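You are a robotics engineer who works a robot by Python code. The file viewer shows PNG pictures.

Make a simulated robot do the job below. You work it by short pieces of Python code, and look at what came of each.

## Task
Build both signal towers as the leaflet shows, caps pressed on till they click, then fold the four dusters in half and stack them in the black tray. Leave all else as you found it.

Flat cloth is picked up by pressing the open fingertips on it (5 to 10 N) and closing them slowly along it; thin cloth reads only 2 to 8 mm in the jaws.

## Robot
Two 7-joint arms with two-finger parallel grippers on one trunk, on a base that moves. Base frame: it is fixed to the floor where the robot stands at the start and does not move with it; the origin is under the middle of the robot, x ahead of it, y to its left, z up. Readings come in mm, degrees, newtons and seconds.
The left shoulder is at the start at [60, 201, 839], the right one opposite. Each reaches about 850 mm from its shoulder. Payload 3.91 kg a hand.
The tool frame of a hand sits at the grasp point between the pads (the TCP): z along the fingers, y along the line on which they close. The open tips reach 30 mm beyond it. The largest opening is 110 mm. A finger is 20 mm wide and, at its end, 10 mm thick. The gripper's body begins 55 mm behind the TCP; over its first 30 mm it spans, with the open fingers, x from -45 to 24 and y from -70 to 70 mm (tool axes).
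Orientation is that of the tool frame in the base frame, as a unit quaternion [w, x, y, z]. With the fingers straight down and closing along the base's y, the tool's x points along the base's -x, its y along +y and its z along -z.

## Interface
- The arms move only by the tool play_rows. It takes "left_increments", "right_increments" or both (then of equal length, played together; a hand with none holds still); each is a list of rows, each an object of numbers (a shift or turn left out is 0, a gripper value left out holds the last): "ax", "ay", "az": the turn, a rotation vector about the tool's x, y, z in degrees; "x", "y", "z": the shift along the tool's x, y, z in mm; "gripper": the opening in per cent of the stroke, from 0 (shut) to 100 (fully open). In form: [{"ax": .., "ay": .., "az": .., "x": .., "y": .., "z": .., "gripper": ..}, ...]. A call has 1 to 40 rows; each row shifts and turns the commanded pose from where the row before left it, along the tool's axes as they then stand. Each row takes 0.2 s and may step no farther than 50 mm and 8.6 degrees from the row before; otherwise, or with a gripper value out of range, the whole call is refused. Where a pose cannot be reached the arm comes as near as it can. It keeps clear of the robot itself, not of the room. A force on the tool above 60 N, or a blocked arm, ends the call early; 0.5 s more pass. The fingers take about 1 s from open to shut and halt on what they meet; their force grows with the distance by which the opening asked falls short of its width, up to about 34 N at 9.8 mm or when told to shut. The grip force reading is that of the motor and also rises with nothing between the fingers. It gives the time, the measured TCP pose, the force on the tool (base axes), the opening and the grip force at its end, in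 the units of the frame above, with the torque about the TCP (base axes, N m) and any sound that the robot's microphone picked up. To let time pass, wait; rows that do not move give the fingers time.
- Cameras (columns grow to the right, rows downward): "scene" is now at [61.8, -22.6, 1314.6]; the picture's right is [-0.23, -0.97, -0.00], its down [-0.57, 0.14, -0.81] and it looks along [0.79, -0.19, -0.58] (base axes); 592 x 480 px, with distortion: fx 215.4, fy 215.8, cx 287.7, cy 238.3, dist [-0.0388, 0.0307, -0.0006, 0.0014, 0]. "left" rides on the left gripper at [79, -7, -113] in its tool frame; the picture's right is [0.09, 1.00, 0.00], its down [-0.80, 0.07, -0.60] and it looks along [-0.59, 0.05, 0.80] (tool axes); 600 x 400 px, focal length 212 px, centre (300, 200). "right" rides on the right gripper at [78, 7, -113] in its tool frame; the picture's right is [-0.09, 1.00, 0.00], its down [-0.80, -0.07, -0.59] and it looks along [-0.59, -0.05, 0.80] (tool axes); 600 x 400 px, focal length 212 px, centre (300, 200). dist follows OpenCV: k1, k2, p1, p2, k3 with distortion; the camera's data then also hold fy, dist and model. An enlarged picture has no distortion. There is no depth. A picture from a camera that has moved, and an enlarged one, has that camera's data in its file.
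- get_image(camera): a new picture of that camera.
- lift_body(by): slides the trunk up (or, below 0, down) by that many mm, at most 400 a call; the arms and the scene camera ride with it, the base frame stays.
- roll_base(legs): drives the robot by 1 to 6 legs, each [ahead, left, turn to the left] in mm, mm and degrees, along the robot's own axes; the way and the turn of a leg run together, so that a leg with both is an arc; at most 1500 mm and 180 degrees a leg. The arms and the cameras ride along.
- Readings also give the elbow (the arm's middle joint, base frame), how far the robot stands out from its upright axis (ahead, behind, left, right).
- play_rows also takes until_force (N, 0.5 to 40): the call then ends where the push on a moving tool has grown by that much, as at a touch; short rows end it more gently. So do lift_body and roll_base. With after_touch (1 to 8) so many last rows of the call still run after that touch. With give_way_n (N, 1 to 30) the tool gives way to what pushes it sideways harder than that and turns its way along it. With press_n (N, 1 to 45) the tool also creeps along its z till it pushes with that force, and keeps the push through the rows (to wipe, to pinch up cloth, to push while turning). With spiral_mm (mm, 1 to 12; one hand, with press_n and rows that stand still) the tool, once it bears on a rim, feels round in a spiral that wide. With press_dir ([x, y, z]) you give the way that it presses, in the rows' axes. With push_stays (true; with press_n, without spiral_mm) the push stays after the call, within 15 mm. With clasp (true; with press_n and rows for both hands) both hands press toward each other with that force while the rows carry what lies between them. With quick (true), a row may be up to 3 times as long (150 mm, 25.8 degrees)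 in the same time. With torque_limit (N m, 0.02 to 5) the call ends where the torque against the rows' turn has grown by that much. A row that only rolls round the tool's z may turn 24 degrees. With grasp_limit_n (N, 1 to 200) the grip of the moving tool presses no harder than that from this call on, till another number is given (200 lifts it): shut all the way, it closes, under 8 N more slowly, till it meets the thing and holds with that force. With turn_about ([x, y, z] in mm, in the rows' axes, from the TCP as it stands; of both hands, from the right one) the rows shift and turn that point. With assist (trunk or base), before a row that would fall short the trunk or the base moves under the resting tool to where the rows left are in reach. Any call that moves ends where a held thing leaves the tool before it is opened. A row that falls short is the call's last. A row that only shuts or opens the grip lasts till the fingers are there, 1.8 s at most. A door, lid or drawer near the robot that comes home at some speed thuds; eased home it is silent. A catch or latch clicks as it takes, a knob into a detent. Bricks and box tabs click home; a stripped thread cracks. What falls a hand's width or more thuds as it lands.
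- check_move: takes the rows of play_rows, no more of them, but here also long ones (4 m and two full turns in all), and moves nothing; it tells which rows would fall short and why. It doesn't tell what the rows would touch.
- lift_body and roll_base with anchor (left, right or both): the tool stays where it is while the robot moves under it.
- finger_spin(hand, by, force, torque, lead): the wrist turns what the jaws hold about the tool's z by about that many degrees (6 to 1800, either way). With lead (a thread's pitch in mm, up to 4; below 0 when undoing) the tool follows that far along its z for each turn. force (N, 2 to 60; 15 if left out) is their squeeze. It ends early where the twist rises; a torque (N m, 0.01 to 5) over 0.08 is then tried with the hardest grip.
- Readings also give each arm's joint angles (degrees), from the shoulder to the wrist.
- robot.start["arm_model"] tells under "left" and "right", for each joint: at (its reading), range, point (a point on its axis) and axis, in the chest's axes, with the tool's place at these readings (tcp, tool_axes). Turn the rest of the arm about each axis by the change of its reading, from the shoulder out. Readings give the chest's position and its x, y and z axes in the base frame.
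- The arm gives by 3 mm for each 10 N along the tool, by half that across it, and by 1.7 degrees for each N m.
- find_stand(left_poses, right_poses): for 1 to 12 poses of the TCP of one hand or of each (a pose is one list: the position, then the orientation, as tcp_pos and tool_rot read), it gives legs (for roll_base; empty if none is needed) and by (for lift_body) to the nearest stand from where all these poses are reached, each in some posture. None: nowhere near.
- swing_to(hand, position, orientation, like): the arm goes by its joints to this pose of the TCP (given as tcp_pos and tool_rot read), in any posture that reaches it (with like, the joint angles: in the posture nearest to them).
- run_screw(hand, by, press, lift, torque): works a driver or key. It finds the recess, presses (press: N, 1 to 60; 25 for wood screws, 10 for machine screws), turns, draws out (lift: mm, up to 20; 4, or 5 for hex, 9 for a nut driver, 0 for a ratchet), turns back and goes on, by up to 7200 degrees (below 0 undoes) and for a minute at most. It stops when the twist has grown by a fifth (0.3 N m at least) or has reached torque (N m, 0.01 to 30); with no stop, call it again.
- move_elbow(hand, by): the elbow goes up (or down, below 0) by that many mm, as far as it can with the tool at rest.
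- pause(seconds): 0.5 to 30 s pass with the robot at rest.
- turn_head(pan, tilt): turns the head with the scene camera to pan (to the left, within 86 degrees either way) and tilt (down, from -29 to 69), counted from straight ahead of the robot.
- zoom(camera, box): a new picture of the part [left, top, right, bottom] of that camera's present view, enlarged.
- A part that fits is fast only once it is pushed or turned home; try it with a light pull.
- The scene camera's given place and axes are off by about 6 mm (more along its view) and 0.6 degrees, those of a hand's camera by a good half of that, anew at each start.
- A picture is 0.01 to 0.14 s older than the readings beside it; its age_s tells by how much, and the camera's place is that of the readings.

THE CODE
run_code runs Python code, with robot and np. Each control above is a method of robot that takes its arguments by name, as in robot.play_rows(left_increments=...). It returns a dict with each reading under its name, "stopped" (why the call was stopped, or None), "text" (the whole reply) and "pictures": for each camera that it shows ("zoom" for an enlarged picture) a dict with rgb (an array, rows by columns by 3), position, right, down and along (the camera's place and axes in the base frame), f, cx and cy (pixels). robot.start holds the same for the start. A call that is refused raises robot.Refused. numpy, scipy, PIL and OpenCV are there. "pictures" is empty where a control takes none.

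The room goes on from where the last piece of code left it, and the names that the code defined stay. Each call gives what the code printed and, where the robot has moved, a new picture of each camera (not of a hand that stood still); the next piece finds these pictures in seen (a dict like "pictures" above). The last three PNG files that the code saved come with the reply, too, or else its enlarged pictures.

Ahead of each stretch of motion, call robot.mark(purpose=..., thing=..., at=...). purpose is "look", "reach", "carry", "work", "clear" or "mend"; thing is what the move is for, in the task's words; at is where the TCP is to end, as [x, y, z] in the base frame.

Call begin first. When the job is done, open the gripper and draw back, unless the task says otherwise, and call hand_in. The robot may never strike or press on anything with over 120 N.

Request:
begin()

```text
The code runs in /workdir/runs/start0.
t: 0.0
left_tcp_pos: [445.2, -15.1, 1032.3]
left_tool_rot: [-0.001, 0.001, 1.0, 0.0]
left_contact_force: [0.0, 0.0, 0.0]
left_wrist_torque: [0.0, 0.0, 0.0]
left_finger_gap: 110.0
left_grasp_force: 0.1
left_joint angles: [-43.1, 36.7, -3.6, 47.8, -13.8, 108.2, 37.1]
left_elbow: [207.0, 165.0, 1141.0]
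right_tcp_pos: [352.2, -273.6, 978.9]
right_tool_rot: [0.0, 0.0, 1.0, 0.0]
right_contact_force: [0.0, 0.0, 0.0]
right_wrist_torque: [0.0, 0.0, 0.0]
right_finger_gap: 110.0
right_grasp_force: 0.0
right_joint angles: [-3.7, -2.9, 6.0, 90.7, -19.6, 95.3, 8.4]
right_elbow: [43.0, -318.0, 1156.0]
trunk travel left (down, up): [-283.0, 307.0]
robot x, y, heading: [-0.5, -3.9, -0.1]
stands out: [500.0, 290.0, 300.0, 380.0]
chest position: [1.2, -0.6, 838.6]
chest axes: [[1.0, 0.0, -0.0014], [0.0, 1.0, 0.0008], [0.0014, -0.0008, 1.0]]
head pan, tilt: [-13.5, 35.6]
at 0 s; pictures: scene, right, left
```

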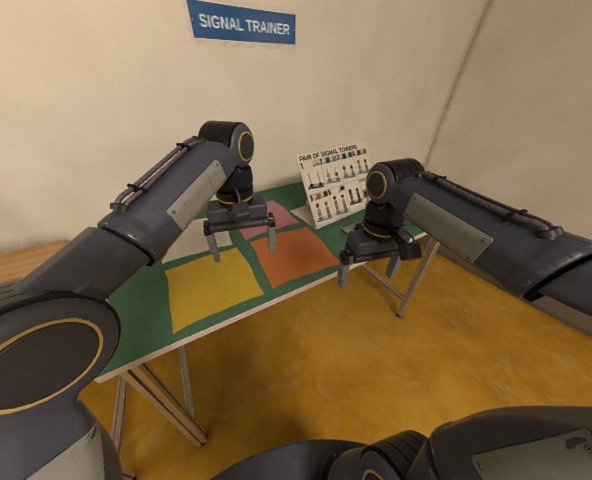

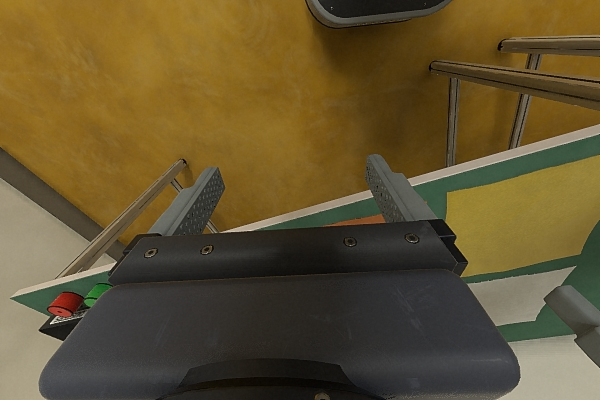

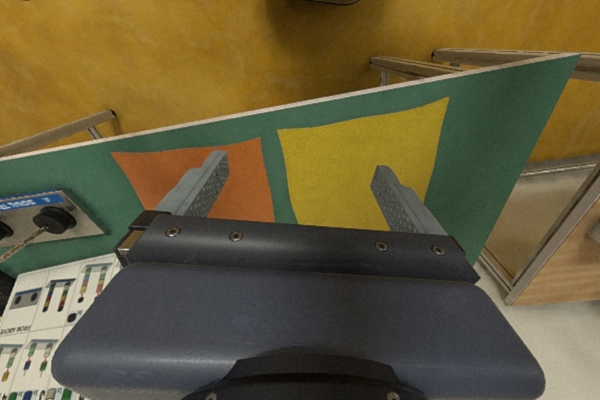

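```python
print(robot.start.keys())
print(robot.start['arm_model'])
for k,p in robot.start['pictures'].items():
    print(k,{a:b for a,b in p.items() if a!='rgb'})
r=robot.zoom(camera='scene',box=[285,135,385,235])
r=robot.zoom(camera='scene',box=[130,150,440,380])
```

```text
dict_keys(['stopped', 'text', 't', 'left_tcp_pos', 'left_tool_rot', 'left_contact_force', 'left_wrist_torque', 'left_finger_gap', 'left_grasp_force', 'left_joint angles', 'left_elbow', 'right_tcp_pos', 'right_tool_rot', 'right_contact_force', 'right_wrist_torque', 'right_finger_gap', 'right_grasp_force', 'right_joint angles', 'right_elbow', 'trunk travel left (down, up)', 'robot x, y, heading', 'stands out', 'chest position', 'chest axes', 'head pan, tilt', 'pictures', 'arm_model'])
{'left': {'at': [-43.12, 36.69, -3.57, 47.81, -13.82, 108.18, 37.07], 'range': [[-129.0, 129.0], [-84.0, 118.0], [-147.0, 147.0], [2.0, 152.0], [-164.0, 164.0], [-115.0, 115.0], [-172.0, 172.0]], 'point': [[59.0, 146.7, -151.0], [58.8, 202.0, 0.2], [102.9, 191.1, 90.8], [205.8, 165.5, 302.3], [281.3, 108.3, 333.7], [441.9, -13.4, 400.2], [442.0, -13.4, 330.2]], 'axis': [[-0.0013, 0.3436, 0.9391], [0.6839, 0.6854, -0.2498], [-0.4348, 0.108, -0.894], [0.6462, 0.7289, -0.2262], [-0.7568, 0.5734, -0.3138], [0.6038, 0.7971, 0.0006], [-0.0019, 0.0007, 1.0]], 'slides': [False, False, False, False, False, False, False], 'tcp': [442.3, -13.5, 195.2], 'tool_axes': [[-1.0, 0.0013, -0.0019], [0.0013, 1.0, -0.0007], [0.0019, -0.0007, -1.0]]}, 'right': {'at': [-3.68, -2.85, 6.03, 90.65, -19.56, 95.3, 8.37], 'range': [[-129.0, 129.0], [-84.0, 118.0], [-147.0, 147.0], [2.0, 152.0], [-164.0, 164.0], [-115.0, 115.0], [-172.0, 172.0]], 'point': [[59.0, -145.7, -150.8], [58.8, -200.8, 0.5], [53.6, -235.7, 95.5], [41.6, -317.3, 317.3], [139.9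, -302.8, 326.8], [348.8, -271.9, 346.9], [349.0, -272.0, 276.9]], 'axis': [[0.0013, 0.3422, -0.9396], [-0.0647, 0.9377, 0.3414], [-0.051, -0.3448, 0.9373], [-0.1691, 0.9279, 0.3321], [0.9848, 0.1455, 0.0949], [-0.1461, 0.9893, -0.0012], [0.0027, -0.0009, -1.0]], 'slides': [False, False, False, False, False, False, False], 'tcp': [349.4, -272.1, 141.9], 'tool_axes': [[-1.0, -0.0006, -0.0027], [-0.0006, 1.0, -0.0009], [0.0027, -0.0009, -1.0]]}}
scene {'position': array([  61.8,  -22.6, 1314.6]), 'right': array([-2.341e-01, -9.722e-01, -4.000e-04]), 'down': array([-0.5669,  0.1369, -0.8124]), 'along': array([ 0.7898, -0.19  , -0.5831]), 'f': 215.4, 'cx': 287.7, 'cy': 238.3, 'fy': 215.8, 'dist': array([-0.0388,  0.0307, -0.0006,  0.0014,  0.    ]), 'model': 'radial', 'age_s': 0.036}
right {'position': array([ 274.2, -266.4, 1092.6]), 'right': array([8.730e-02, 9.962e-01, 1.000e-04]), 'down': array([ 0.8011, -0.0703,  0.5945]), 'along': array([ 0.5923, -0.0517, -0.8041]), 'f': 211.6, 'cx': 300.0, 'cy': 200.0, 'age_s': 0.018}
left {'position': array([ 366.6,  -21.9, 1144.8]), 'right': array([-8.670e-02,  9.962e-01,  4.000e-04]), 'down': array([0.8017, 0.0696, 0.5937]), 'along': array([ 0.5915,  0.0518, -0.8047]), 'f': 211.6, 'cx': 300.0, 'cy': 200.0, 'age_s': 0.021}
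at 0 s; pictures: 002_zoom.png, 003_zoom.png
```

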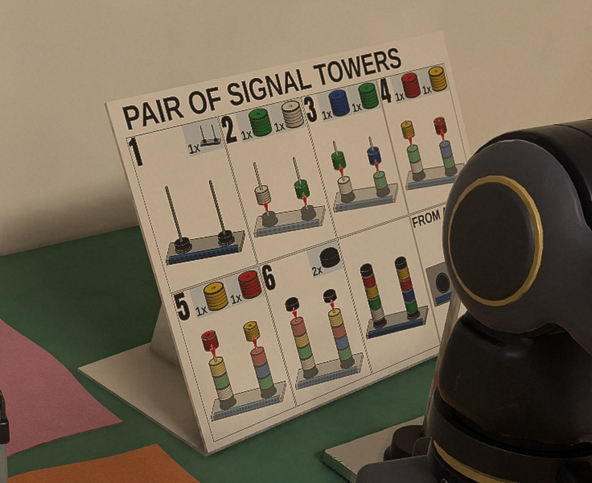

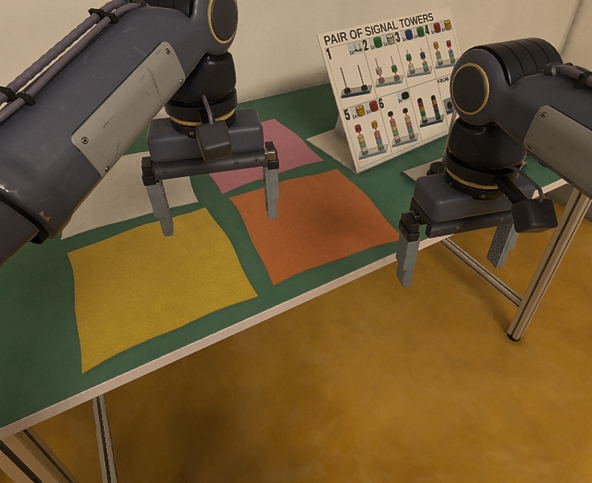

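```python
from PIL import Image
import cv2
from scipy.spatial.transform import Rotation as Rot
cnt=[0]
def save(p,name=None):
    cnt[0]+=1
    Image.fromarray(p['rgb'] if isinstance(p,dict) else p).save(name or f'im{cnt[0]}.png')
def ray(p,u,v):
    if 'dist' in p and p.get('dist') is not None:
        K=np.array([[p['f'],0,p['cx']],[0,p.get('fy',p['f']),p['cy']],[0,0,1]])
        x,y=cv2.undistortPoints(np.array([[[u,v]]],float),K,np.array(p['dist'])).ravel()
    else:
        x=(u-p['cx'])/p['f']; y=(v-p['cy'])/p.get('fy',p['f'])
    d=np.array(p['right'])*x+np.array(p['down'])*y+np.array(p['along'])
    return np.array(p['position'],float),d/np.linalg.norm(d)
def onz(p,u,v,z):
    o,d=ray(p,u,v); return o+d*(z-o[2])/d[2]
def tri(*obs):
    A=np.zeros((3,3));b=np.zeros(3);R=[]
    for p,u,v in obs:
        o,d=ray(p,u,v);M=np.eye(3)-np.outer(d,d);A+=M;b+=M@o;R.append((o,M))
    X=np.linalg.solve(A,b)
    return X,[round(float(np.linalg.norm(M@(X-o))),1) for o,M in R]
def proj(p,X):
    X=np.array(X,float)-p['position']
    c=np.array([X@p['right'],X@p['down'],X@p['along']])
    x,y=c[0]/c[2],c[1]/c[2]
    if p.get('dist') is not None:
        k1,k2,p1,p2,k3=p['dist'];r2=x*x+y*y;k=1+k1*r2+k2*r2*r2+k3*r2**3
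        x,y=x*k+2*p1*x*y+p2*(r2+2*x*x),y*k+p1*(r2+2*y*y)+2*p2*x*y
    return np.array([p['cx']+p['f']*x,p['cy']+p.get('fy',p['f'])*y])
np.set_printoptions(precision=1,suppress=True)
S0=robot.start['pictures']
print(tri((S0['scene'],173,333),(S0['left'],449,97)))
print(tri((S0['scene'],264,293),(S0['left'],277,129),(S0['right'],447,193)))
print(tri((S0['scene'],272,289),(S0['left'],260,138)))
print(tri((S0['scene'],95,380),(S0['left'],580,55)))
r=robot.zoom(camera='left',box=[0,170,160,400])
r=robot.zoom(camera='right',box=[0,250,130,350])
r=robot.zoom(camera='scene',box=[300,140,370,230])
```

```text
(array([406.4, 184.6, 826.7]), [2.4, 2.4])
(array([479. , -51.3, 820. ]), [2.8, 5.9, 3.5])
(array([490.3, -75.8, 821.2]), [2.0, 2.0])
(array([344.9, 328.5, 816.8]), [5.7, 5.7])
at 0 s; pictures: 004_zoom.png, 005_zoom.png, 006_zoom.png
```

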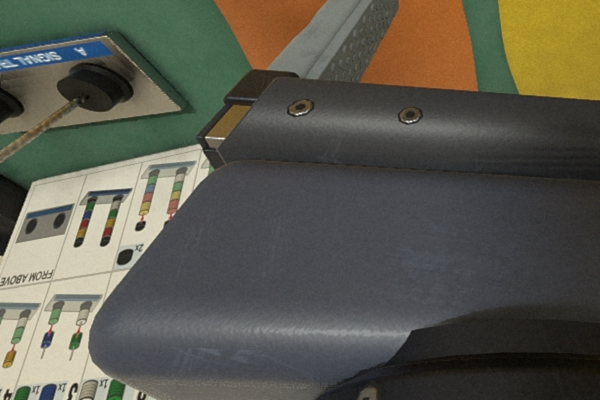

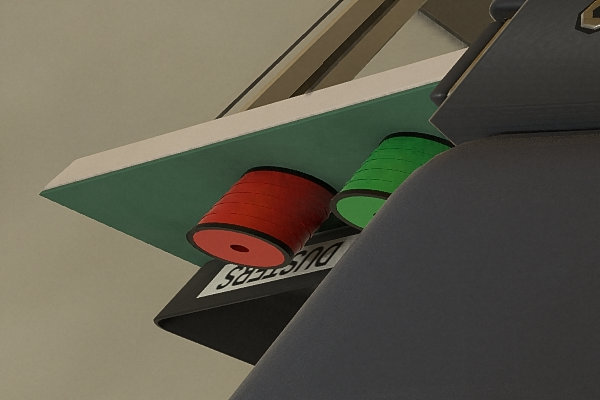

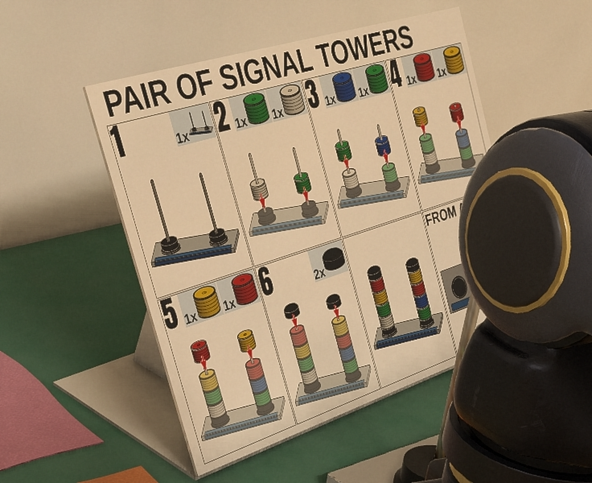

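```python
s=S0['scene'];L=S0['left'];R_=S0['right']
for n,p,uv in [('edge',s,(95,380)),('edge',s,(250,311)),('edge',s,(335,273)),('edge',s,(424,234)),('back',s,(300,182)),('Ledge',L,(580,55)),('Ledge',L,(0,160)),('Ledge',L,(480,255)),('Rc',R_,(10,297)),('Redge',R_,(600,130)),('red',R_,(67,302)),('plate',L,(108,233)),('plate',L,(62,190)),('rodA',L,(52,222)),('leaf',s,(320,229)),('leaf2',s,(294,211))]:
    print(n,onz(p,*uv,820))
for n,p,uv in [('leg',s,(400,316)),('leg',s,(200,444)),('leg',R_,(433,66)),('leg',R_,(184,163)),('leg',R_,(503,45)),('base',R_,(380,25))]:
    print(n,onz(p,*uv,0))
```

```text
edge [338.6 320.1 820. ]
edge [429.9  -6.6 820. ]
edge [ 509.8 -287.   820. ]
edge [ 630.1 -731.4  820. ]
back [1295.3 -397.9  820. ]
Ledge [347.1 332.8 820. ]
Ledge [ 565.9 -508.2  820. ]
Ledge [729.4 436.4 820. ]
Rc [  704.8 -1009.4   820. ]
Redge [397.1 110.6 820. ]
red [ 738.9 -889.2  820. ]
plate [ 729.1 -405.4  820. ]
plate [ 620.4 -439.8  820. ]
rodA [ 705.8 -506.2  820. ]
leaf [ 764.8 -330.9  820. ]
leaf2 [ 941.9 -265.4  820. ]
leg [ 750.5 -997.     0. ]
leg [390.6 307.1   0. ]
leg [403.6 306.5   0. ]
leg [ 760.7 -970.9    0. ]
leg [352.9 575.9   0. ]
base [242.8  56.6   0. ]
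at 0 s; pictures: none, as the robot has not moved
```

```python
for uv in [(445,258),(520,298),(590,338)]: print(onz(s,*uv,0))
print(onz(R_,0,150,0),onz(R_,120,250,0))
robot.mark(purpose='look',thing='tower parts and floor on the right',at=[352,-274,979])
r=robot.turn_head(pan=-50,tilt=40)
print(r['text'])
```

```text
[ 1189.2 -1806.7     0. ]
[  681.4 -1969.3     0. ]
[  376.9 -2015.7     0. ]
[  597.1 -1940.4     0. ] [ 1438.6 -1773.9     0. ]
t: 1.4
left_tcp_pos: [445.6, -15.2, 1032.2]
left_tool_rot: [-0.001, 0.001, 1.0, 0.001]
left_contact_force: [0.1, 0.0, 0.0]
left_wrist_torque: [0.01, 0.0, 0.01]
left_finger_gap: 110.0
left_grasp_force: 0.1
left_joint angles: [-43.1, 36.8, -3.6, 47.7, -13.8, 108.3, 37.0]
left_elbow: [208.0, 164.0, 1140.0]
right_tcp_pos: [352.2, -274.1, 979.1]
right_tool_rot: [-0.001, 0.0, 1.0, 0.001]
right_contact_force: [0.0, 0.1, 0.0]
right_wrist_torque: [-0.02, 0.0, 0.0]
right_finger_gap: 110.0
right_grasp_force: 0.1
right_joint angles: [-3.6, -2.8, 6.0, 90.5, -19.5, 95.4, 8.2]
right_elbow: [43.0, -318.0, 1156.0]
trunk travel left (down, up): [-283.0, 307.0]
robot x, y, heading: [-0.5, -3.9, -0.1]
stands out: [500.0, 290.0, 300.0, 380.0]
chest position: [1.2, -0.7, 838.6]
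chest axes: [[1.0, 0.0, -0.0014], [0.0, 1.0, 0.0008], [0.0014, -0.0008, 1.0]]
head pan, tilt: [-50.0, 40.1]
at 1 s; pictures: scene
```

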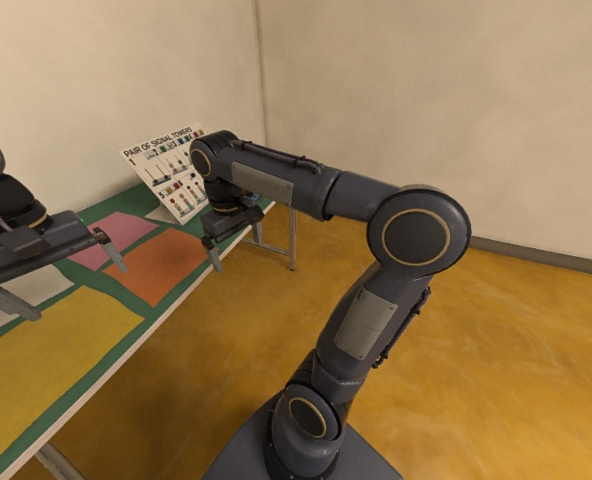

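```python
TH=np.radians(15.0)
TO=np.array([347,332,0.]);Nn=np.array([np.cos(TH),np.sin(TH),0]);Vv=np.array([-np.sin(TH),np.cos(TH),0]);Zz=np.array([0,0,1.])
def T2B(n,v,z=0): return TO+n*Nn+v*Vv+z*Zz
def B2T(X): X=np.array(X,float)-TO; return np.array([X@Nn,X@Vv,X[2]])
def leg_to(st,xy,head):
    x,y,h=st['robot x, y, heading']; dth=np.radians(head-h)
    d=np.array(xy[:2])-[x,y]; a=np.radians(h)+dth/2
    k=1 if abs(dth)<1e-4 else (dth/2)/np.sin(dth/2)
    return [float(k*(d[0]*np.cos(a)+d[1]*np.sin(a))),float(k*(-d[0]*np.sin(a)+d[1]*np.cos(a))),float(head-h)]
goal=T2B(-400,-1000)
leg=leg_to(r,goal,15);print(goal,leg)
robot.mark(purpose='reach',thing='signal tower parts',at=[630,-920,1129])
r=robot.lift_body(by=150)
r=robot.roll_base(legs=[leg])
r=robot.turn_head(pan=-10,tilt=50)
print(r['text'])
```

```text
[ 219.4 -737.5    0. ] [123.33538320060447, -758.0717798060792, 15.1]
t: 9.5
left_tcp_pos: [654.1, -637.5, 1182.3]
left_tool_rot: [-0.001, -0.127, 0.992, 0.001]
left_contact_force: [-0.1, 0.1, 0.3]
left_wrist_torque: [-0.02, -0.02, 0.0]
left_finger_gap: 110.0
left_grasp_force: 0.0
left_joint angles: [-43.0, 36.7, -3.4, 47.8, -13.9, 108.2, 37.1]
left_elbow: [379.0, -524.0, 1291.0]
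right_tcp_pos: [629.7, -911.3, 1128.7]
right_tool_rot: [-0.001, -0.128, 0.992, 0.001]
right_contact_force: [-0.1, -0.2, 0.1]
right_wrist_torque: [0.01, 0.0, 0.0]
right_finger_gap: 110.0
right_grasp_force: 0.0
right_joint angles: [-2.5, -2.8, 7.1, 90.6, -19.5, 95.3, 8.3]
right_elbow: [342.0, -1032.0, 1306.0]
trunk travel left (down, up): [-433.0, 157.0]
robot x, y, heading: [220.0, -734.5, 14.8]
stands out: [500.0, 290.0, 300.0, 380.0]
chest position: [221.0, -736.1, 988.7]
chest axes: [[0.9674, 0.2532, -0.0014], [-0.2532, 0.9674, 0.0008], [0.0016, -0.0004, 1.0]]
head pan, tilt: [-10.1, 50.0]
at 9 s; pictures: scene, right, left
```

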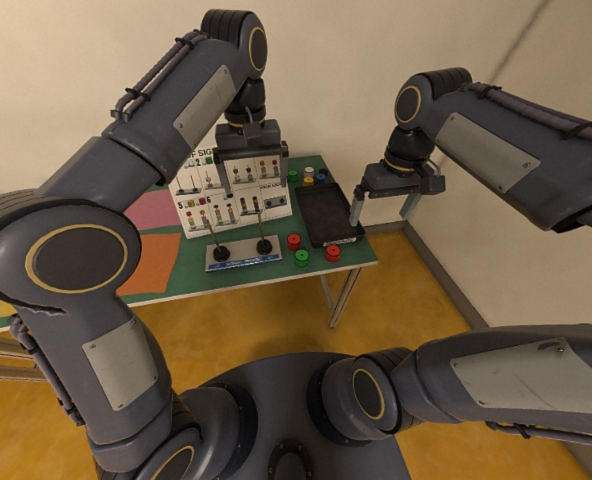

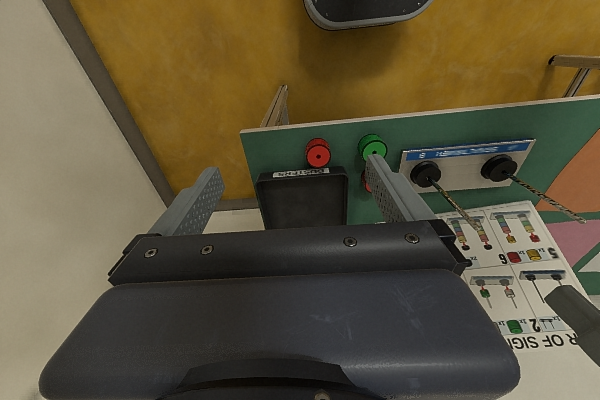

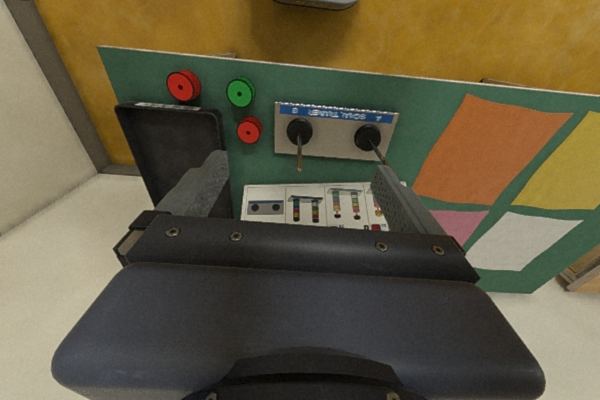

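```python
S1=dict(seen)
Z1={}
Z1['back']=robot.zoom(camera='scene',box=[270,145,350,210])['pictures']['zoom']
Z1['front']=robot.zoom(camera='scene',box=[195,185,375,295])['pictures']['zoom']
Z1['leaf']=robot.zoom(camera='scene',box=[165,135,300,245])['pictures']['zoom']
```

```text
at 9 s; pictures: 013_zoom.png, 014_zoom.png, 015_zoom.png
```

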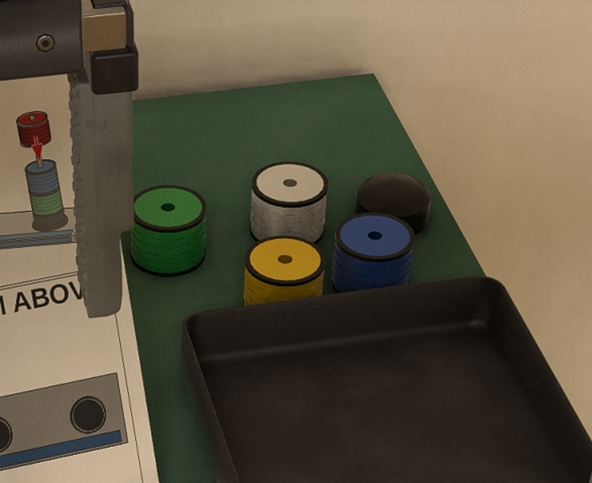

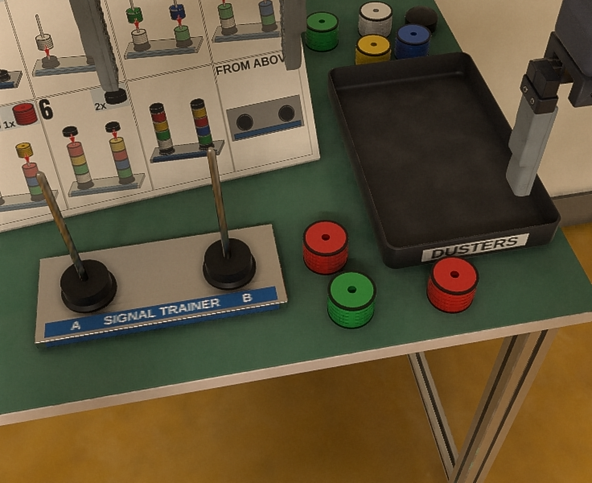

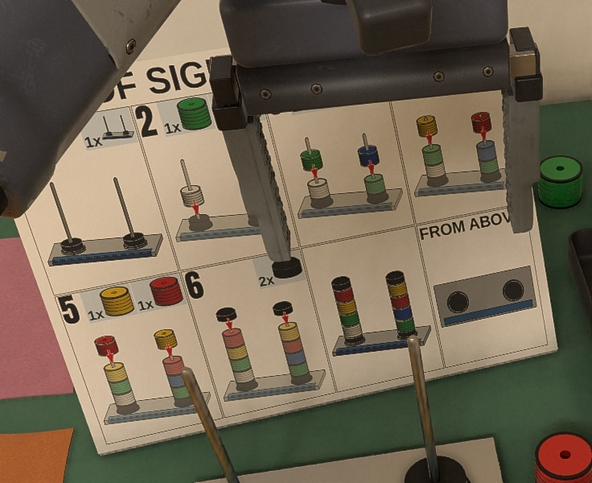

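```python
Z1['Lplate']=robot.zoom(camera='left',box=[260,85,410,185])['pictures']['zoom']
Z1['Lmods']=robot.zoom(camera='left',box=[140,55,290,155])['pictures']['zoom']
Z1['Rplate']=robot.zoom(camera='right',box=[390,120,600,260])['pictures']['zoom']
```

```text
at 9 s; pictures: 016_zoom.png, 017_zoom.png, 018_zoom.png
```

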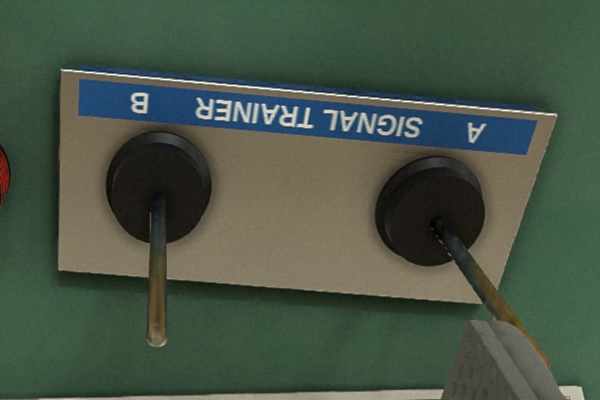

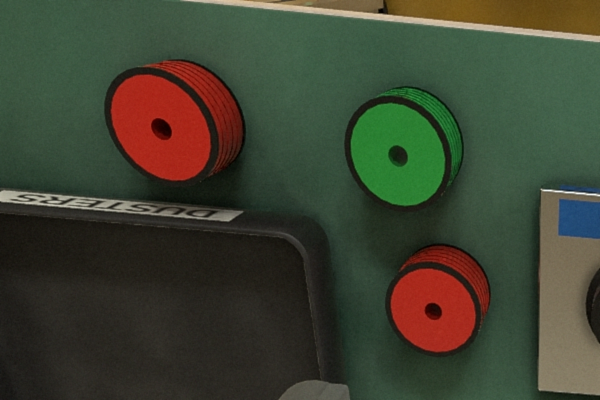

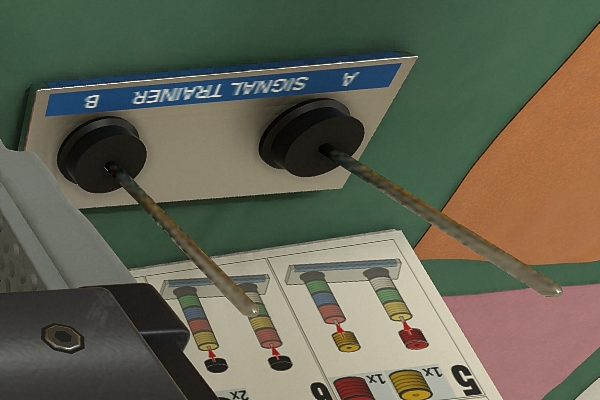

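```python
def tt(name,*obs):
    X,e=tri(*obs); print(name,X,'T',B2T(X),e); return X
F=Z1['front']
tt('rodB top',(F,211,151),(Z1['Lplate'],156,340),(Z1['Rplate'],253,311))
tt('rodB top hands',(Z1['Lplate'],156,340),(Z1['Rplate'],253,311))
tt('rodA top',(F,41,175),(Z1['Rplate'],555,291))
tt('rodB foot',(F,227,259),(Z1['Lplate'],158,198),(Z1['Rplate'],112,168))
tt('rodA foot',(F,85,277),(Z1['Lplate'],438,226),(Z1['Rplate'],325,151))
tt('red1',(F,455,274),(Z1['Lmods'],161,128))
tt('green1',(F,351,289),(Z1['Lmods'],398,155))
tt('red2',(F,325,236),(Z1['Lmods'],433,311))
tt('plate FL',(F,36,341),(Z1['Lplate'],556,114),(Z1['Rplate'],417,56))
tt('plate FR',(F,287,301),(Z1['Lplate'],61,69),(Z1['Rplate'],37,89))
tt('plate BR',(F,273,225),(Z1['Lplate'],58,270))
tt('corner',(S1['scene'],378,261),(S1['left'],97,46),(S1['right'],241,133))
Z1['fin']=robot.zoom(camera='scene',box=[232,190,272,232])['pictures']['zoom']
Z1['Rmods']=robot.zoom(camera='right',box=[250,120,400,220])['pictures']['zoom']
Z1['Lleaf']=robot.zoom(camera='left',box=[235,170,395,240])['pictures']['zoom']
```

```text
rodB top [ 730.3 -613.9 1005.6] T [  125.4 -1012.9  1005.6] [0.8, 3.1, 2.6]
rodB top hands [ 730.7 -613.  1004.8] T [  126.  -1012.1  1004.8] [2.8, 2.8]
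rodA top [ 690.7 -470.6 1006.5] T [ 124.3 -864.2 1006.5] [2.2, 2.2]
rodB foot [ 729.5 -614.4  851.5] T [  124.5 -1013.1   851.5] [2.3, 4.2, 5.1]
rodA foot [ 691.1 -469.8  854.4] T [ 124.9 -863.5  854.4] [3.1, 4.3, 3.2]
red1 [ 714.2 -851.4  864. ] T [   48.4 -1238.1   864. ] [4.3, 4.3]
green1 [ 687.9 -746.7  864.7] T [   50.1 -1130.2   864.7] [3.0, 3.0]
red2 [ 752.9 -716.5  867.8] T [  120.7 -1117.9   867.8] [2.8, 2.8]
plate FL [ 622.9 -433.7  832.3] T [  68.3 -811.   832.3] [2.6, 4.5, 2.3]
plate FR [ 691.  -682.1  829.5] T [   69.8 -1068.6   829.5] [2.7, 5.2, 2.7]
plate BR [ 789.9 -654.7  837.6] T [  172.5 -1067.8   837.6] [3.5, 3.5]
corner [  711.6 -1014.5   820.6] T [    3.7 -1394.9   820.6] [3.3, 6.5, 3.3]
at 9 s; pictures: 019_zoom.png, 020_zoom.png, 021_zoom.png
```

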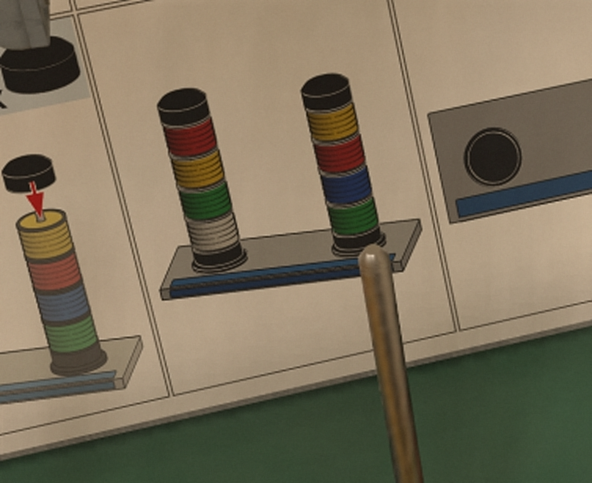

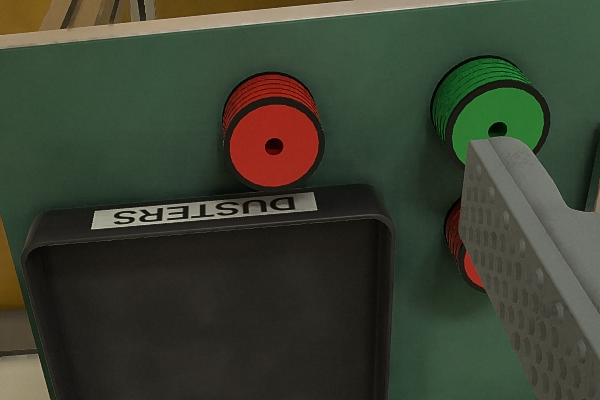

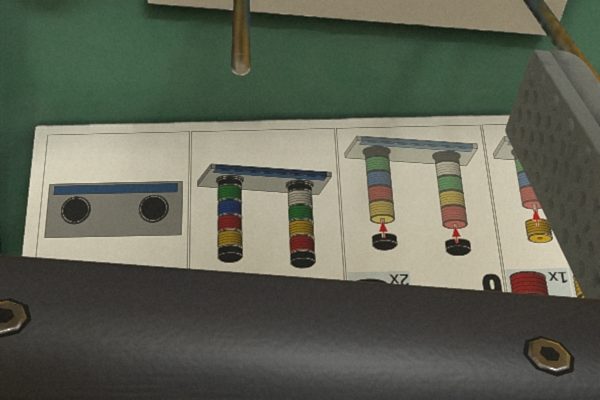

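```python
B=Z1['back']
for n,uv,z in [('green2',(168,207),862),('white',(290,183),862),('yellow',(285,259),862),('blue',(375,236),862),('cap',(393,190),848),('corner',(374,74),822),('trayBL',(183,318),862),('trayBR',(500,279),862)]:
    print(n,B2T(onz(B,*uv,z)))
for n,uv,z in [('red1',(455,274),862),('green1',(351,289),862),('red2',(325,236),862),('trayFL',(386,250),862),('trayFR',(560,224),862),('leafBR',(320,158),825)]:
    print(n,B2T(onz(F,*uv,z)))
tt('leaf bottom right',(F,320,158),(Z1['Lleaf'],35,126))
tt('leaf TL',(S0['scene'],296,156),(S1['scene'],160,155)) 
# diameters
a=onz(Z1['Rmods'],223,143,862);b=onz(Z1['Rmods'],325,143,862);print('dia',np.linalg.norm(a-b))
a=onz(Z1['Rmods'],265,147,862);b=onz(Z1['Rmods'],284,147,862);print('hole',np.linalg.norm(a-b))
a=onz(Z1['Lplate'],146,335,1003);b=onz(Z1['Lplate'],167,335,1003);print('rod',np.linalg.norm(a-b))
for z in (1000,1050,1100): print(B2T(onz(S0['scene'],366,141,z)),B2T(onz(S0['scene'],296,156,z)))
Z1['b2']=robot.zoom(camera='scene',box=[240,120,340,200])['pictures']['zoom']
```

```text
green2 [  524.6 -1197.7   862. ]
white [  537.1 -1281.4   862. ]
yellow [  456.1 -1257.9   862. ]
blue [  469.6 -1319.5   862. ]
cap [  537.9 -1353.2   848. ]
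corner [  729.6 -1398.3   822. ]
trayBL [  409.4 -1183.9   862. ]
trayBR [  412.3 -1382.    862. ]
red1 [   51.8 -1243.5   862. ]
green1 [   52.7 -1133.8   862. ]
red2 [  126.1 -1121.8   862. ]
trayFL [   95.5 -1181.5   862. ]
trayFR [   96.4 -1377.8   862. ]
leafBR [  283.4 -1147.8   825. ]
leaf bottom right [ 900.9 -702.   839.7] T [  267.4 -1142.1   839.7] [2.5, 2.5]
leaf TL [ 902.9 -259.6 1082.1] T [ 383.8 -715.4 1082.1] [3.3, 3.3]
dia 49.36738145911827
hole 9.223742103133334
rod 8.111052208903255
[  766.3 -1497.2  1000. ] [ 664.  -880.2 1000. ]
[  586.1 -1302.   1050. ] [ 500.1 -783.  1050. ]
[  406.  -1106.7  1100. ] [ 336.2 -685.8 1100. ]
at 9 s; pictures: 022_zoom.png
```

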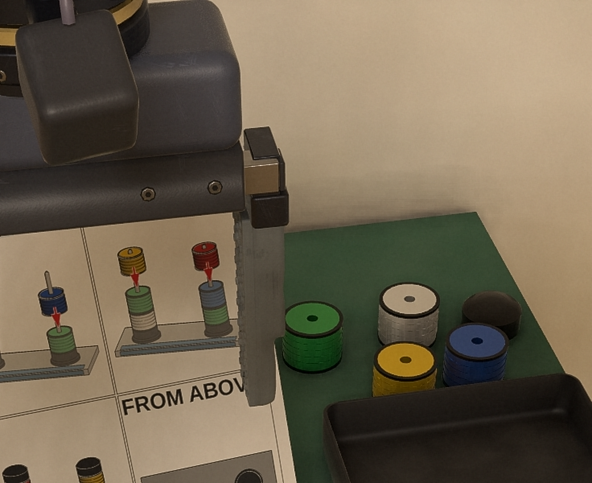

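```python
from scipy.optimize import least_squares
AM=robot.start['arm_model']
def fk(hand,q):
    m=AM[hand];R=np.eye(3);t=np.zeros(3);pts=[]
    for i in range(7):
        a=np.array(m['axis'][i]);a=a/np.linalg.norm(a);p=np.array(m['point'][i])
        pts.append(R@p+t)
        Ri=Rot.from_rotvec(a*np.radians(q[i]-m['at'][i])).as_matrix()
        t=t+R@(p-Ri@p);R=R@Ri
    return R@np.array(m['tcp'])+t,R@np.array(m['tool_axes']).T,pts
def Rq(q): return Rot.from_quat([q[1],q[2],q[3],q[0]]).as_matrix()
def qR(R):
    x,y,z,w=Rot.from_matrix(R).as_quat();return [float(w),float(x),float(y),float(z)]
RT=np.array([Nn,Vv,Zz]).T
def ori(yaw=0,tilt=0,roll=0):
    # table frame: yaw of the approach (0=+n, + to left); tilt from straight down toward approach; roll about tool z (180 = camera on top)
    R0=np.array([[-1,0,0],[0,1,0],[0,0,-1.]]).T
    return RT@Rot.from_euler('z',yaw,degrees=True).as_matrix()@Rot.from_euler('y',-tilt,degrees=True).as_matrix()@R0@Rot.from_euler('z',roll,degrees=True).as_matrix()
def ik(hand,P,R,chest,q0=None,tries=12,seed=0):
    # chest=(pos,R)
    Pc=chest[1].T@(np.array(P)-chest[0]);Rc=chest[1].T@R
    rg=np.array(AM[hand]['range']);rs=np.random.RandomState(seed);out=[]
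    mid=rg.mean(1);half=(rg[:,1]-rg[:,0])/2
    for k in range(tries):
        qi=np.array(q0,float) if (q0 is not None and k==0) else mid+half*rs.uniform(-.8,.8,7)
        def f(q):
            p,Rr,_=fk(hand,q)
            return np.r_[p-Pc,np.degrees(Rot.from_matrix(Rr.T@Rc).as_rotvec())*3,((q-mid)/half)**3*1.0]
        s=least_squares(f,np.clip(qi,rg[:,0]+1,rg[:,1]-1),bounds=(rg[:,0],rg[:,1]),max_nfev=60)
        e=np.linalg.norm(s.fun[:6])
        if e<1.5: out.append((float(np.min(half-np.abs(s.x-mid))),s.x))
    out.sort(key=lambda a:-a[0]);return out
st=r
ch=(np.array(st['chest position']),np.array(st['chest axes']).T)
p,Rr,pts=fk('right',st['right_joint angles']);print(ch[0]+ch[1]@p,st['right_tcp_pos'])
print(B2T(ch[0]))
for z in (850,880,900): print('chest front',B2T(onz(S1['scene'],290,352,z)))
import time;t0=time.time()
for cn,cv,cz in [(-270,-1050,1000),(-270,-1050,1120)]:
  c=(T2B(cn,cv,cz),RT)
  for name,P in [('white',(525,-1281,860)),('A',(114,-864,880)),('Atop',(114,-864,1050)),('red1',(40,-1243,860))]:
    for yaw,roll in [(0,0),(0,180),(30,180),(60,180)]:
        o=ik('right',T2B(*P),ori(yaw,45,roll),c,tries=5)
        print(cz,name,yaw,roll,[(round(m),q.round()) for m,q in o[:1]])
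print(time.time()-t0)
```

```text
[ 628.4 -911.  1129.8] [629.7, -911.3, 1128.7]
[-398.2 -999.1  988.7]
chest front [ -225.6 -1041.7   850. ]
chest front [ -231.8 -1040.3   880. ]
chest front [ -235.9 -1039.3   900. ]
1000 white 0 0 [(47, array([  1.,  65.,  -5.,  49., -25.,  21.,  11.]))]
1000 white 0 180 [(47, array([ 17.,  70.,  39.,  49.,  99., -35.,  32.]))]
1000 white 30 180 [(33, array([ 25.,  82.,  77.,  35., 104., -51., -28.]))]
1000 white 60 180 []
1000 A 0 0 [(53, array([-71.,  59., -10.,  98., 111., -43., -61.]))]
1000 A 0 180 [(54, array([-64.,  59.,   0.,  98., -76.,  50., -59.]))]
1000 A 30 180 [(42, array([ -57.,   51.,   -0.,  110., -107.,   29.,  -58.]))]
1000 A 60 180 [(40, array([ -78.,   59.,  -43.,  112.,  -63.,  -30., -115.]))]
1000 Atop 0 0 [(54, array([-70.,  42.,  -4.,  88., -55.,  61.,  92.]))]
1000 Atop 0 180 [(51, array([-65.,  42.,   4.,  88., -60.,  64., -86.]))]
1000 Atop 30 180 [(52, array([ -40.,   36.,   29.,  100.,  -73.,   48., -104.]))]
1000 Atop 60 180 [(51, array([ -5.,  52.,  72., 101.,  99., -52.,  43.]))]
1000 red1 0 0 []
1000 red1 0 180 []
1000 red1 30 180 []
1000 red1 60 180 [(10, array([ -88.,  -33., -108.,  142.,  -16.,   16.,  104.]))]
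1120 white 0 0 [(40, array([  6.,  78.,  -2.,  44., -39.,  13.,  20.]))]
1120 white 0 180 [(38, array([ 15.,  80.,  22.,  44., 103., -21.,  37.]))]
1120 white 30 180 [(27, array([  8.,  84., -19.,  29.,  47.,  37., 109.]))]
1120 white 60 180 []
1120 A 0 0 [(42, array([-55.,  76.,   7.,  96.,  84., -54., -40.]))]
1120 A 0 180 [(43, array([-65.,  75.,  -4.,  96., -88.,  44., -40.]))]
1120 A 30 180 [(40, array([-25.,  78.,  31., 108.,  46., -59., 121.]))]
1120 A 60 180 [(41, array([ -9.,  77.,  35., 109.,  33., -36.,  94.]))]
1120 Atop 0 0 [(55, array([-73.,  53., -11.,  97., -62.,  46., 109.]))]
1120 Atop 0 180 [(55, array([-64.,  53.,   2.,  97., -71.,  54., -67.]))]
1120 Atop 30 180 [(43, array([-59.,  45.,  -1., 109., -90.,  28., -75.]))]
1120 Atop 60 180 [(41, array([ -64.,   43.,  -22.,  111.,  -84.,  -11., -106.]))]
1120 red1 0 0 []
1120 red1 0 180 []
1120 red1 30 180 [(4, array([ -23.,   88.,  -58.,  148.,  -38., -101., -168.]))]
1120 red1 60 180 [(16, array([ 42.,  44.,   2., 136.,  97.,  28., -21.]))]
9.589522123336792
at 9 s; pictures: none, as the robot has not moved
```

```python
tt('trayFL',(F,386,250),(Z1['Lmods'],318,238),(Z1['Rmods'],391,222))
tt('label',(F,421,250),(Z1['Lmods'],222,221),(Z1['Rmods'],316,210))
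DG=17
def gp(P,yaw,tilt=35,roll=180,d=DG):
    R=ori(yaw,tilt,roll);return T2B(*P)-R[:,2]*d,R
targets=[('white',(537,-1281,850),[0,20]),('green2',(525,-1198,850),[25]),('A',(124,-864,873),[0,25]),('Atop',(124,-864,1060),[0,25]),('B',(124,-1013,873),[20,45]),('red1',(50,-1243,850),[45,80]),('green1',(52,-1133,850),[45,80]),('red2',(124,-1120,850),[45,80])]
t0=time.time()
for cn,cv,cz in [(-240,-1000,990),(-240,-1000,1100),(-240,-930,990)]:
  c=(T2B(cn,cv,cz),RT);print('---',cn,cv,cz)
  for name,P,yaws in targets:
    for yaw in yaws:
        o=ik('right',*gp(P,yaw),c,q0=[-50,50,0,100,-80,40,-80],tries=1)
        o2=ik('right',*gp(P,yaw),c,q0=[0,60,40,100,90,-50,30],tries=1)
        print(name,yaw,[(round(m),q.round()) for m,q in o[:1]+o2[:1]])
print(time.time()-t0)
```

```text
trayFL [ 751.7 -783.7  848.5] T [  102.1 -1182.5   848.5] [3.8, 10.0, 6.4]
label [ 754.3 -825.   850.3] T [   94.  -1223.    850.3] [3.2, 4.7, 3.5]
--- -240 -1000 990
white 0 [(11, array([  24.,   70.,   53.,   46.,  -80.,   51., -161.])), (44, array([ 24.,  70.,  55.,  46.,  98., -52.,  19.]))]
white 20 [(37, array([  -7.,   73.,  -61.,   39., -112.,  -55.,  -56.])), (37, array([ 28.,  76.,  72.,  39., 101., -59., -13.]))]
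green2 25 [(43, array([ -18.,   75.,  -68.,   48., -103.,  -55.,  -61.])), (43, array([ 24.,  75.,  67.,  48., 101., -56.,  -6.]))]
A 0 [(45, array([-57.,  48.,   7., 107., -68.,  49., -67.])), (45, array([-45.,  50.,  22., 107., 103., -58., 117.]))]
A 25 [(36, array([-52.,  42.,   6., 116., -80.,  32., -81.])), (36, array([-29.,  48.,  35., 116.,  88., -51., 101.]))]
Atop 0 [(46, array([-60.,  32.,   8.,  91., -48.,  69., -96.])), (36, array([-42.,  36.,  35.,  91., 119., -79.,  91.]))]
Atop 25 [(53, array([ -33.,   28.,   38.,   99.,  -56.,   61., -114.])), (44, array([-21.,  36.,  58.,  99., 113., -71.,  72.]))]
B 20 [(16, array([-37.,  25.,   3., 136., -98.,  26., -72.])), (16, array([ -1.,  33.,  45., 136.,  80., -47., 103.]))]
B 45 [(16, array([ -24.,   21.,    4.,  136., -101.,    7., -102.])), (16, array([ 12.,  29.,  46., 136.,  83., -25.,  68.]))]
red1 45 [(7, array([  33.,   -0.,   -5.,  145., -134.,  -27., -127.])), (7, array([ 13.,  -0., -25., 145.,  46.,  27.,  53.]))]
red1 80 [(21, array([ -19.,   16.,  -60.,  131., -143.,  -53., -147.])), (21, array([103.,  52.,  94., 131., 135., -58., -63.]))]
green1 45 []
green1 80 [(12, array([ -35.,   16.,  -50.,  140., -131.,  -38., -137.])), (12, array([ 79.,  61.,  93., 140., 115., -54., -24.]))]
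red2 45 [(11, array([ -42.,   21.,  -46.,  141.,  -88.,  -20., -135.])), (11, array([ 36.,  19.,  42., 141.,  90.,  -7.,  41.]))]
red2 80 [(25, array([ -34.,   27.,  -46.,  127., -125.,  -44., -134.])), (25, array([ 65.,  54.,  80., 127., 122., -47., -32.]))]
--- -240 -1000 1100
white 0 [(33, array([ -10.,   85.,  -67.,   45., -105.,  -38.,  -41.])), (40, array([ 25.,  78.,  46.,  45.,  98., -41.,  21.]))]
white 20 [(36, array([  -1.,   81.,  -54.,   38., -111.,  -45.,  -62.])), (33, array([ 30.,  85.,  66.,  38., 101., -48., -16.]))]
green2 25 [(38, array([ -10.,   80.,  -49.,   47., -112.,  -41.,  -66.])), (35, array([ 26.,  83.,  58.,  47., 104., -44.,  -8.]))]
A 0 [(44, array([-61.,  64.,  -2., 108., -83.,  38., -46.])), (38, array([-42.,  66.,  20., 108.,  85., -57., 134.]))]
A 25 [(36, array([ -44.,   60.,    9.,  116., -114.,   37.,  -50.])), (36, array([-22.,  69.,  36., 116.,  62., -58., 116.]))]
Atop 0 [(49, array([-57.,  39.,  10., 103., -59.,  57., -80.])), (48, array([-42.,  43.,  30., 103., 110., -67., 106.]))]
Atop 25 [(41, array([-37.,  35.,  27., 111., -70.,  47., -97.])), (41, array([-23.,  42.,  47., 111., 100., -59.,  87.]))]
B 20 [(15, array([ -10.,   54.,   24.,  137., -134.,   52.,  -49.])), (15, array([  8.,  64.,  43., 137.,  49., -66., 115.]))]
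B 45 [(15, array([  26.,   64.,   50.,  137., -133.,   50., -101.])), (15, array([ 22.,  60.,  45., 137.,  44., -46.,  85.]))]
red1 45 [(9, array([  86.,   41.,   45.,  143., -138.,    8., -143.])), (9, array([ 36.,  31., -12., 143., 105.,  28., -18.]))]
red1 80 [(17, array([  38.,   32.,   -4.,  130., -144.,  -29., -155.])), (22, array([ 90.,  52.,  61., 130., 127., -37., -73.]))]
green1 45 [(0, array([  70.,   68.,   54.,  152., -143.,   49., -127.])), (0, array([ 55.,  55.,  39., 152.,  20., -39.,  78.]))]
green1 80 [(13, array([  38.,   40.,   20.,  139., -137.,   -4., -146.])), (13, array([ 63.,  52.,  48., 139.,  97., -20., -26.]))]
red2 45 [(12, array([  55.,   61.,   52.,  140., -135.,   38., -123.])), (12, array([ 47.,  54.,  42., 140.,  36., -31.,  71.]))]
red2 80 [(26, array([  18.,   41.,    6.,  126., -131.,  -16., -142.])), (26, array([ 57.,  59.,  53., 126., 107., -29., -32.]))]
--- -240 -930 990
white 0 [(0, array([  30.,   74.,   70.,   40.,  -90.,   57., -172.])), (38, array([ 29.,  72.,  63.,  40.,  97., -55.,   7.]))]
white 20 [(26, array([   4.,   74.,  -62.,   28., -110.,  -61.,  -57.])), (26, array([ 29.,  77.,  78.,  28., 102., -63., -26.]))]
green2 25 [(41, array([  -8.,   71.,  -59.,   43., -112.,  -56.,  -63.])), (41, array([ 30.,  76.,  73.,  43., 102., -59., -16.]))]
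A 0 [(32, array([-54.,  40.,   4., 120., -74.,  44., -64.])), (32, array([-42.,  41.,  18., 120., 100., -52., 119.]))]
A 25 [(25, array([-51.,  34.,  -2., 127., -89.,  24., -77.])), (25, array([-17.,  41.,  39., 127.,  83., -48., 102.]))]
Atop 0 [(48, array([-52.,  21.,  13., 102., -49.,  67., -98.])), (39, array([-29.,  26.,  43., 102., 120., -76.,  89.]))]
Atop 25 [(43, array([ -18.,   18.,   46.,  109.,  -52.,   57., -120.])), (43, array([ -2.,  29.,  71., 109., 116., -69.,  68.]))]
B 20 [(9, array([  -2.,   18.,   27.,  143., -104.,   27.,  -81.])), (9, array([ 19.,  24.,  51., 143.,  77., -37.,  94.]))]
B 45 [(12, array([  42.,   26.,   63.,  140.,  -87.,   22., -135.])), (12, array([ 41.,  25.,  62., 140.,  94., -21.,  45.]))]
red1 45 [(17, array([ -12.,    6.,  -65.,  135., -135.,  -42., -136.])), (17, array([ 25.,   3., -27., 135.,  40.,  39.,  48.]))]
red1 80 [(16, array([  -3.,   18.,  -55.,  121., -148.,  -61., -152.])), (21, array([108.,  59.,  97., 121., 134., -71., -72.]))]
green1 45 [(3, array([  -4.,    0.,  -31.,  149., -126.,  -20., -126.])), (3, array([107.,  41.,  99., 149., 110., -32.,  -3.]))]
green1 80 [(17, array([ -25.,   15.,  -57.,  135., -140.,  -47., -143.])), (17, array([ 95.,  54.,  94., 135., 130., -56., -50.]))]
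red2 45 [(14, array([ -16.,   12.,  -34.,  138., -115.,  -21., -125.])), (14, array([ 17.,  10.,   1., 138.,  51.,  15.,  67.]))]
red2 80 [(28, array([ -23.,   25.,  -50.,  124., -133.,  -51., -139.])), (28, array([ 79.,  58.,  87., 124., 125., -58., -45.]))]
5.567669630050659
at 9 s; pictures: none, as the robot has not moved
```

```python
def chest_at(n,v,z,h): return (T2B(n,v,z),RT@Rot.from_euler('z',h,degrees=True).as_matrix())
targets=[('white',(537,-1281,850),[0,20]),('cap',(538,-1353,840),[20]),('green2',(525,-1198,850),[25]),('hid',(540,-1100,850),[50]),('A',(124,-864,873),[40,55]),('Atop',(124,-864,1050),[40,55]),('B',(124,-1013,873),[40,55]),('red1',(50,-1243,850),[45,70]),('green1',(52,-1133,850),[30,50]),('red2',(124,-1120,850),[30,50])]
for cn,cv,cz,h in [(-270,-1360,990,25),(-270,-1360,900,25),(-250,-1420,950,35)]:
  c=chest_at(cn,cv,cz,h);print('---',cn,cv,cz,h,'shoulder',B2T(c[0]+c[1]@[59,-201,0]))
  for name,P,yaws in targets:
    for yaw in yaws:
        o=ik('right',*gp(P,yaw),c,q0=[-50,50,0,100,-80,40,-80],tries=1)
        o2=ik('right',*gp(P,yaw),c,q0=[0,60,40,100,90,-50,30],tries=1)
        print(name,yaw,[(round(m),q.round()) for m,q in o[:1]+o2[:1]])
```

```text
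--- -270 -1360 990 25 shoulder [ -131.6 -1517.2   990. ]
white 0 [(45, array([   6.,   63.,   15.,   49.,  -64.,   48., -127.])), (47, array([ 16.,  68.,  44.,  49.,  90., -59.,  56.]))]
white 20 [(23, array([  21.,   66.,   44.,   52.,  -78.,   49., -149.])), (50, array([ 23.,  67.,  49.,  52.,  97., -51.,  31.]))]
cap 20 [(19, array([  30.,   61.,   43.,   60.,  -75.,   44., -153.])), (55, array([ 33.,  63.,  50.,  60.,  99., -47.,  28.]))]
green2 25 [(19, array([  11.,   70.,   39.,   43.,  -72.,   49., -153.])), (41, array([ 15.,  74.,  55.,  43.,  92., -55.,  28.]))]
hid 50 []
A 40 [(40, array([ -42.,   78.,   18.,   47.,  -63.,   54., -119.])), (37, array([-35.,  81.,  38.,  47.,  97., -62.,  64.]))]
A 55 [(38, array([ -36.,   75.,   24.,   53.,  -64.,   47., -134.])), (38, array([-29.,  80.,  44.,  53.,  96., -56.,  50.]))]
Atop 40 [(18, array([ -49.,   75.,   22.,   20.,  -55.,   76., -139.])), (18, array([-45.,  78.,  52.,  20.,  96., -81.,  42.]))]
Atop 55 [(21, array([ -42.,   70.,   34.,   31.,  -59.,   70., -151.])), (29, array([-38.,  74.,  57.,  31.,  99., -76.,  32.]))]
B 40 [(61, array([-37.,  53.,  11.,  91., -73.,  39., -98.])), (59, array([-21.,  59.,  35.,  91.,  91., -55.,  85.]))]
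B 55 [(58, array([ -25.,   53.,   23.,   94.,  -79.,   36., -112.])), (58, array([-12.,  60.,  43.,  94.,  88., -50.,  69.]))]
red1 45 [(9, array([ -14.,   30.,   29.,  143., -110.,   40.,  -63.])), (9, array([  5.,  39.,  51., 143.,  72., -55., 110.]))]
red1 70 [(10, array([  18.,   33.,   50.,  142., -112.,   30., -100.])), (10, array([ 24.,  37.,  58., 142.,  70., -36.,  76.]))]
green1 30 [(33, array([-54.,  43.,  -3., 119., -81.,  35., -64.])), (33, array([-33.,  46.,  23., 119.,  89., -52., 118.]))]
green1 50 [(28, array([-47.,  39.,  -2., 124., -98.,  23., -70.])), (28, array([-12.,  48.,  40., 124.,  77., -50., 101.]))]
red2 30 [(40, array([-50.,  45., -11., 112., -76.,  27., -77.])), (40, array([-19.,  49.,  28., 112.,  86., -52., 106.]))]
red2 50 [(37, array([-47.,  42., -15., 115., -87.,  11., -88.])), (37, array([ -4.,  49.,  39., 115.,  79., -45.,  87.]))]
--- -270 -1360 900 25 shoulder [ -131.6 -1517.2   900. ]
white 0 [(37, array([   4.,   58.,   21.,   43.,  -62.,   58., -135.])), (41, array([ 13.,  64.,  50.,  43.,  92., -68.,  48.]))]
white 20 [(16, array([  17.,   59.,   45.,   47.,  -71.,   57., -156.])), (45, array([ 21.,  64.,  61.,  47.,  95., -63.,  26.]))]
cap 20 [(14, array([  29.,   56.,   52.,   55.,  -73.,   55., -158.])), (53, array([ 32.,  59.,  61.,  55.,  99., -59.,  23.]))]
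green2 25 [(12, array([   5.,   64.,   36.,   37.,  -63.,   57., -160.])), (35, array([ 10.,  70.,  61.,  37.,  93., -65.,  22.]))]
hid 50 []
A 40 [(37, array([ -44.,   74.,   22.,   39.,  -60.,   64., -127.])), (37, array([-38.,  77.,  44.,  39.,  99., -71.,  55.]))]
A 55 [(31, array([ -37.,   71.,   32.,   46.,  -64.,   59., -141.])), (42, array([-31.,  76.,  51.,  46.,  98., -66.,  42.]))]
Atop 40 []
Atop 55 []
B 40 [(61, array([ -31.,   48.,   26.,   86.,  -68.,   54., -109.])), (51, array([-20.,  53.,  44.,  86.,  99., -64.,  74.]))]
B 55 [(47, array([ -21.,   47.,   36.,   88.,  -69.,   49., -125.])), (55, array([-11.,  55.,  54.,  88.,  97., -60.,  58.]))]
red1 45 [(16, array([ -17.,   10.,   31.,  136.,  -68.,   35., -102.])), (16, array([ 13.,  18.,  66., 136., 105., -46.,  84.]))]
red1 70 [(16, array([  40.,   21.,   82.,  136.,  -65.,   34., -138.])), (16, array([ 41.,  29.,  88., 136., 108., -42.,  48.]))]
green1 30 [(38, array([-46.,  31.,  12., 114., -66.,  48., -84.])), (38, array([-27.,  36.,  36., 114., 104., -60., 101.]))]
green1 50 [(33, array([ -23.,   30.,   32.,  119.,  -74.,   42., -100.])), (33, array([ -8.,  37.,  52., 119.,  98., -54.,  83.]))]
red2 30 [(45, array([-35.,  34.,  12., 107., -68.,  46., -94.])), (45, array([-15.,  40.,  39., 107., 100., -60.,  91.]))]
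red2 50 [(41, array([ -15.,   33.,   30.,  111.,  -72.,   39., -114.])), (41, array([  2.,  42.,  55., 111.,  96., -54.,  71.]))]
--- -250 -1420 950 35 shoulder [  -86.4 -1550.8   950. ]
white 0 [(51, array([   9.,   53.,   12.,   57.,  -63.,   50., -121.])), (52, array([ 22.,  59.,  44.,  57.,  91., -63.,  63.]))]
white 20 [(31, array([  24.,   53.,   34.,   62.,  -70.,   47., -141.])), (60, array([ 30.,  58.,  50.,  62.,  97., -54.,  41.]))]
cap 20 [(25, array([  31.,   46.,   30.,   70.,  -63.,   39., -147.])), (62, array([ 39.,  51.,  47.,  70., 102., -47.,  38.]))]
green2 25 [(26, array([  13.,   59.,   29.,   52.,  -65.,   48., -146.])), (50, array([ 20.,  65.,  52.,  52.,  94., -57.,  37.]))]
hid 50 []
A 40 [(30, array([ -41.,   80.,   16.,   32.,  -58.,   63., -124.])), (30, array([-35.,  83.,  41.,  32.,  97., -70.,  59.]))]
A 55 [(37, array([ -33.,   76.,   30.,   42.,  -68.,   57., -135.])), (38, array([-28.,  80.,  46.,  42.,  96., -63.,  47.]))]
Atop 40 []
Atop 55 []
B 40 [(66, array([ -34.,   52.,   14.,   85.,  -68.,   49., -101.])), (54, array([-20.,  57.,  36.,  85.,  96., -61.,  83.]))]
B 55 [(58, array([ -22.,   51.,   27.,   88.,  -75.,   45., -114.])), (58, array([-11.,  57.,  45.,  88.,  93., -57.,  69.]))]
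red1 45 [(15, array([-45.,  21.,   2., 137., -84.,  33., -72.])), (15, array([-13.,  26.,  38., 137.,  91., -48., 109.]))]
red1 70 [(12, array([-40.,  16.,  -7., 140., -90.,  12., -99.])), (12, array([ 10.,  23.,  49., 140.,  87., -30.,  80.]))]
green1 30 [(40, array([-51.,  40.,   1., 112., -68.,  45., -72.])), (40, array([-34.,  42.,  22., 112., 102., -57., 112.]))]
green1 50 [(34, array([-45.,  35.,   2., 118., -77.,  32., -85.])), (34, array([-18.,  41.,  36., 118.,  90., -51.,  98.]))]
red2 30 [(45, array([-43.,  41.,  -2., 107., -69.,  40., -82.])), (45, array([-21.,  44.,  27., 107.,  96., -57., 103.]))]
red2 50 [(40, array([-31.,  37.,   7., 112., -77.,  31., -97.])), (40, array([ -4.,  44.,  41., 112.,  88., -50.,  86.]))]
at 9 s; pictures: none, as the robot has not moved
```

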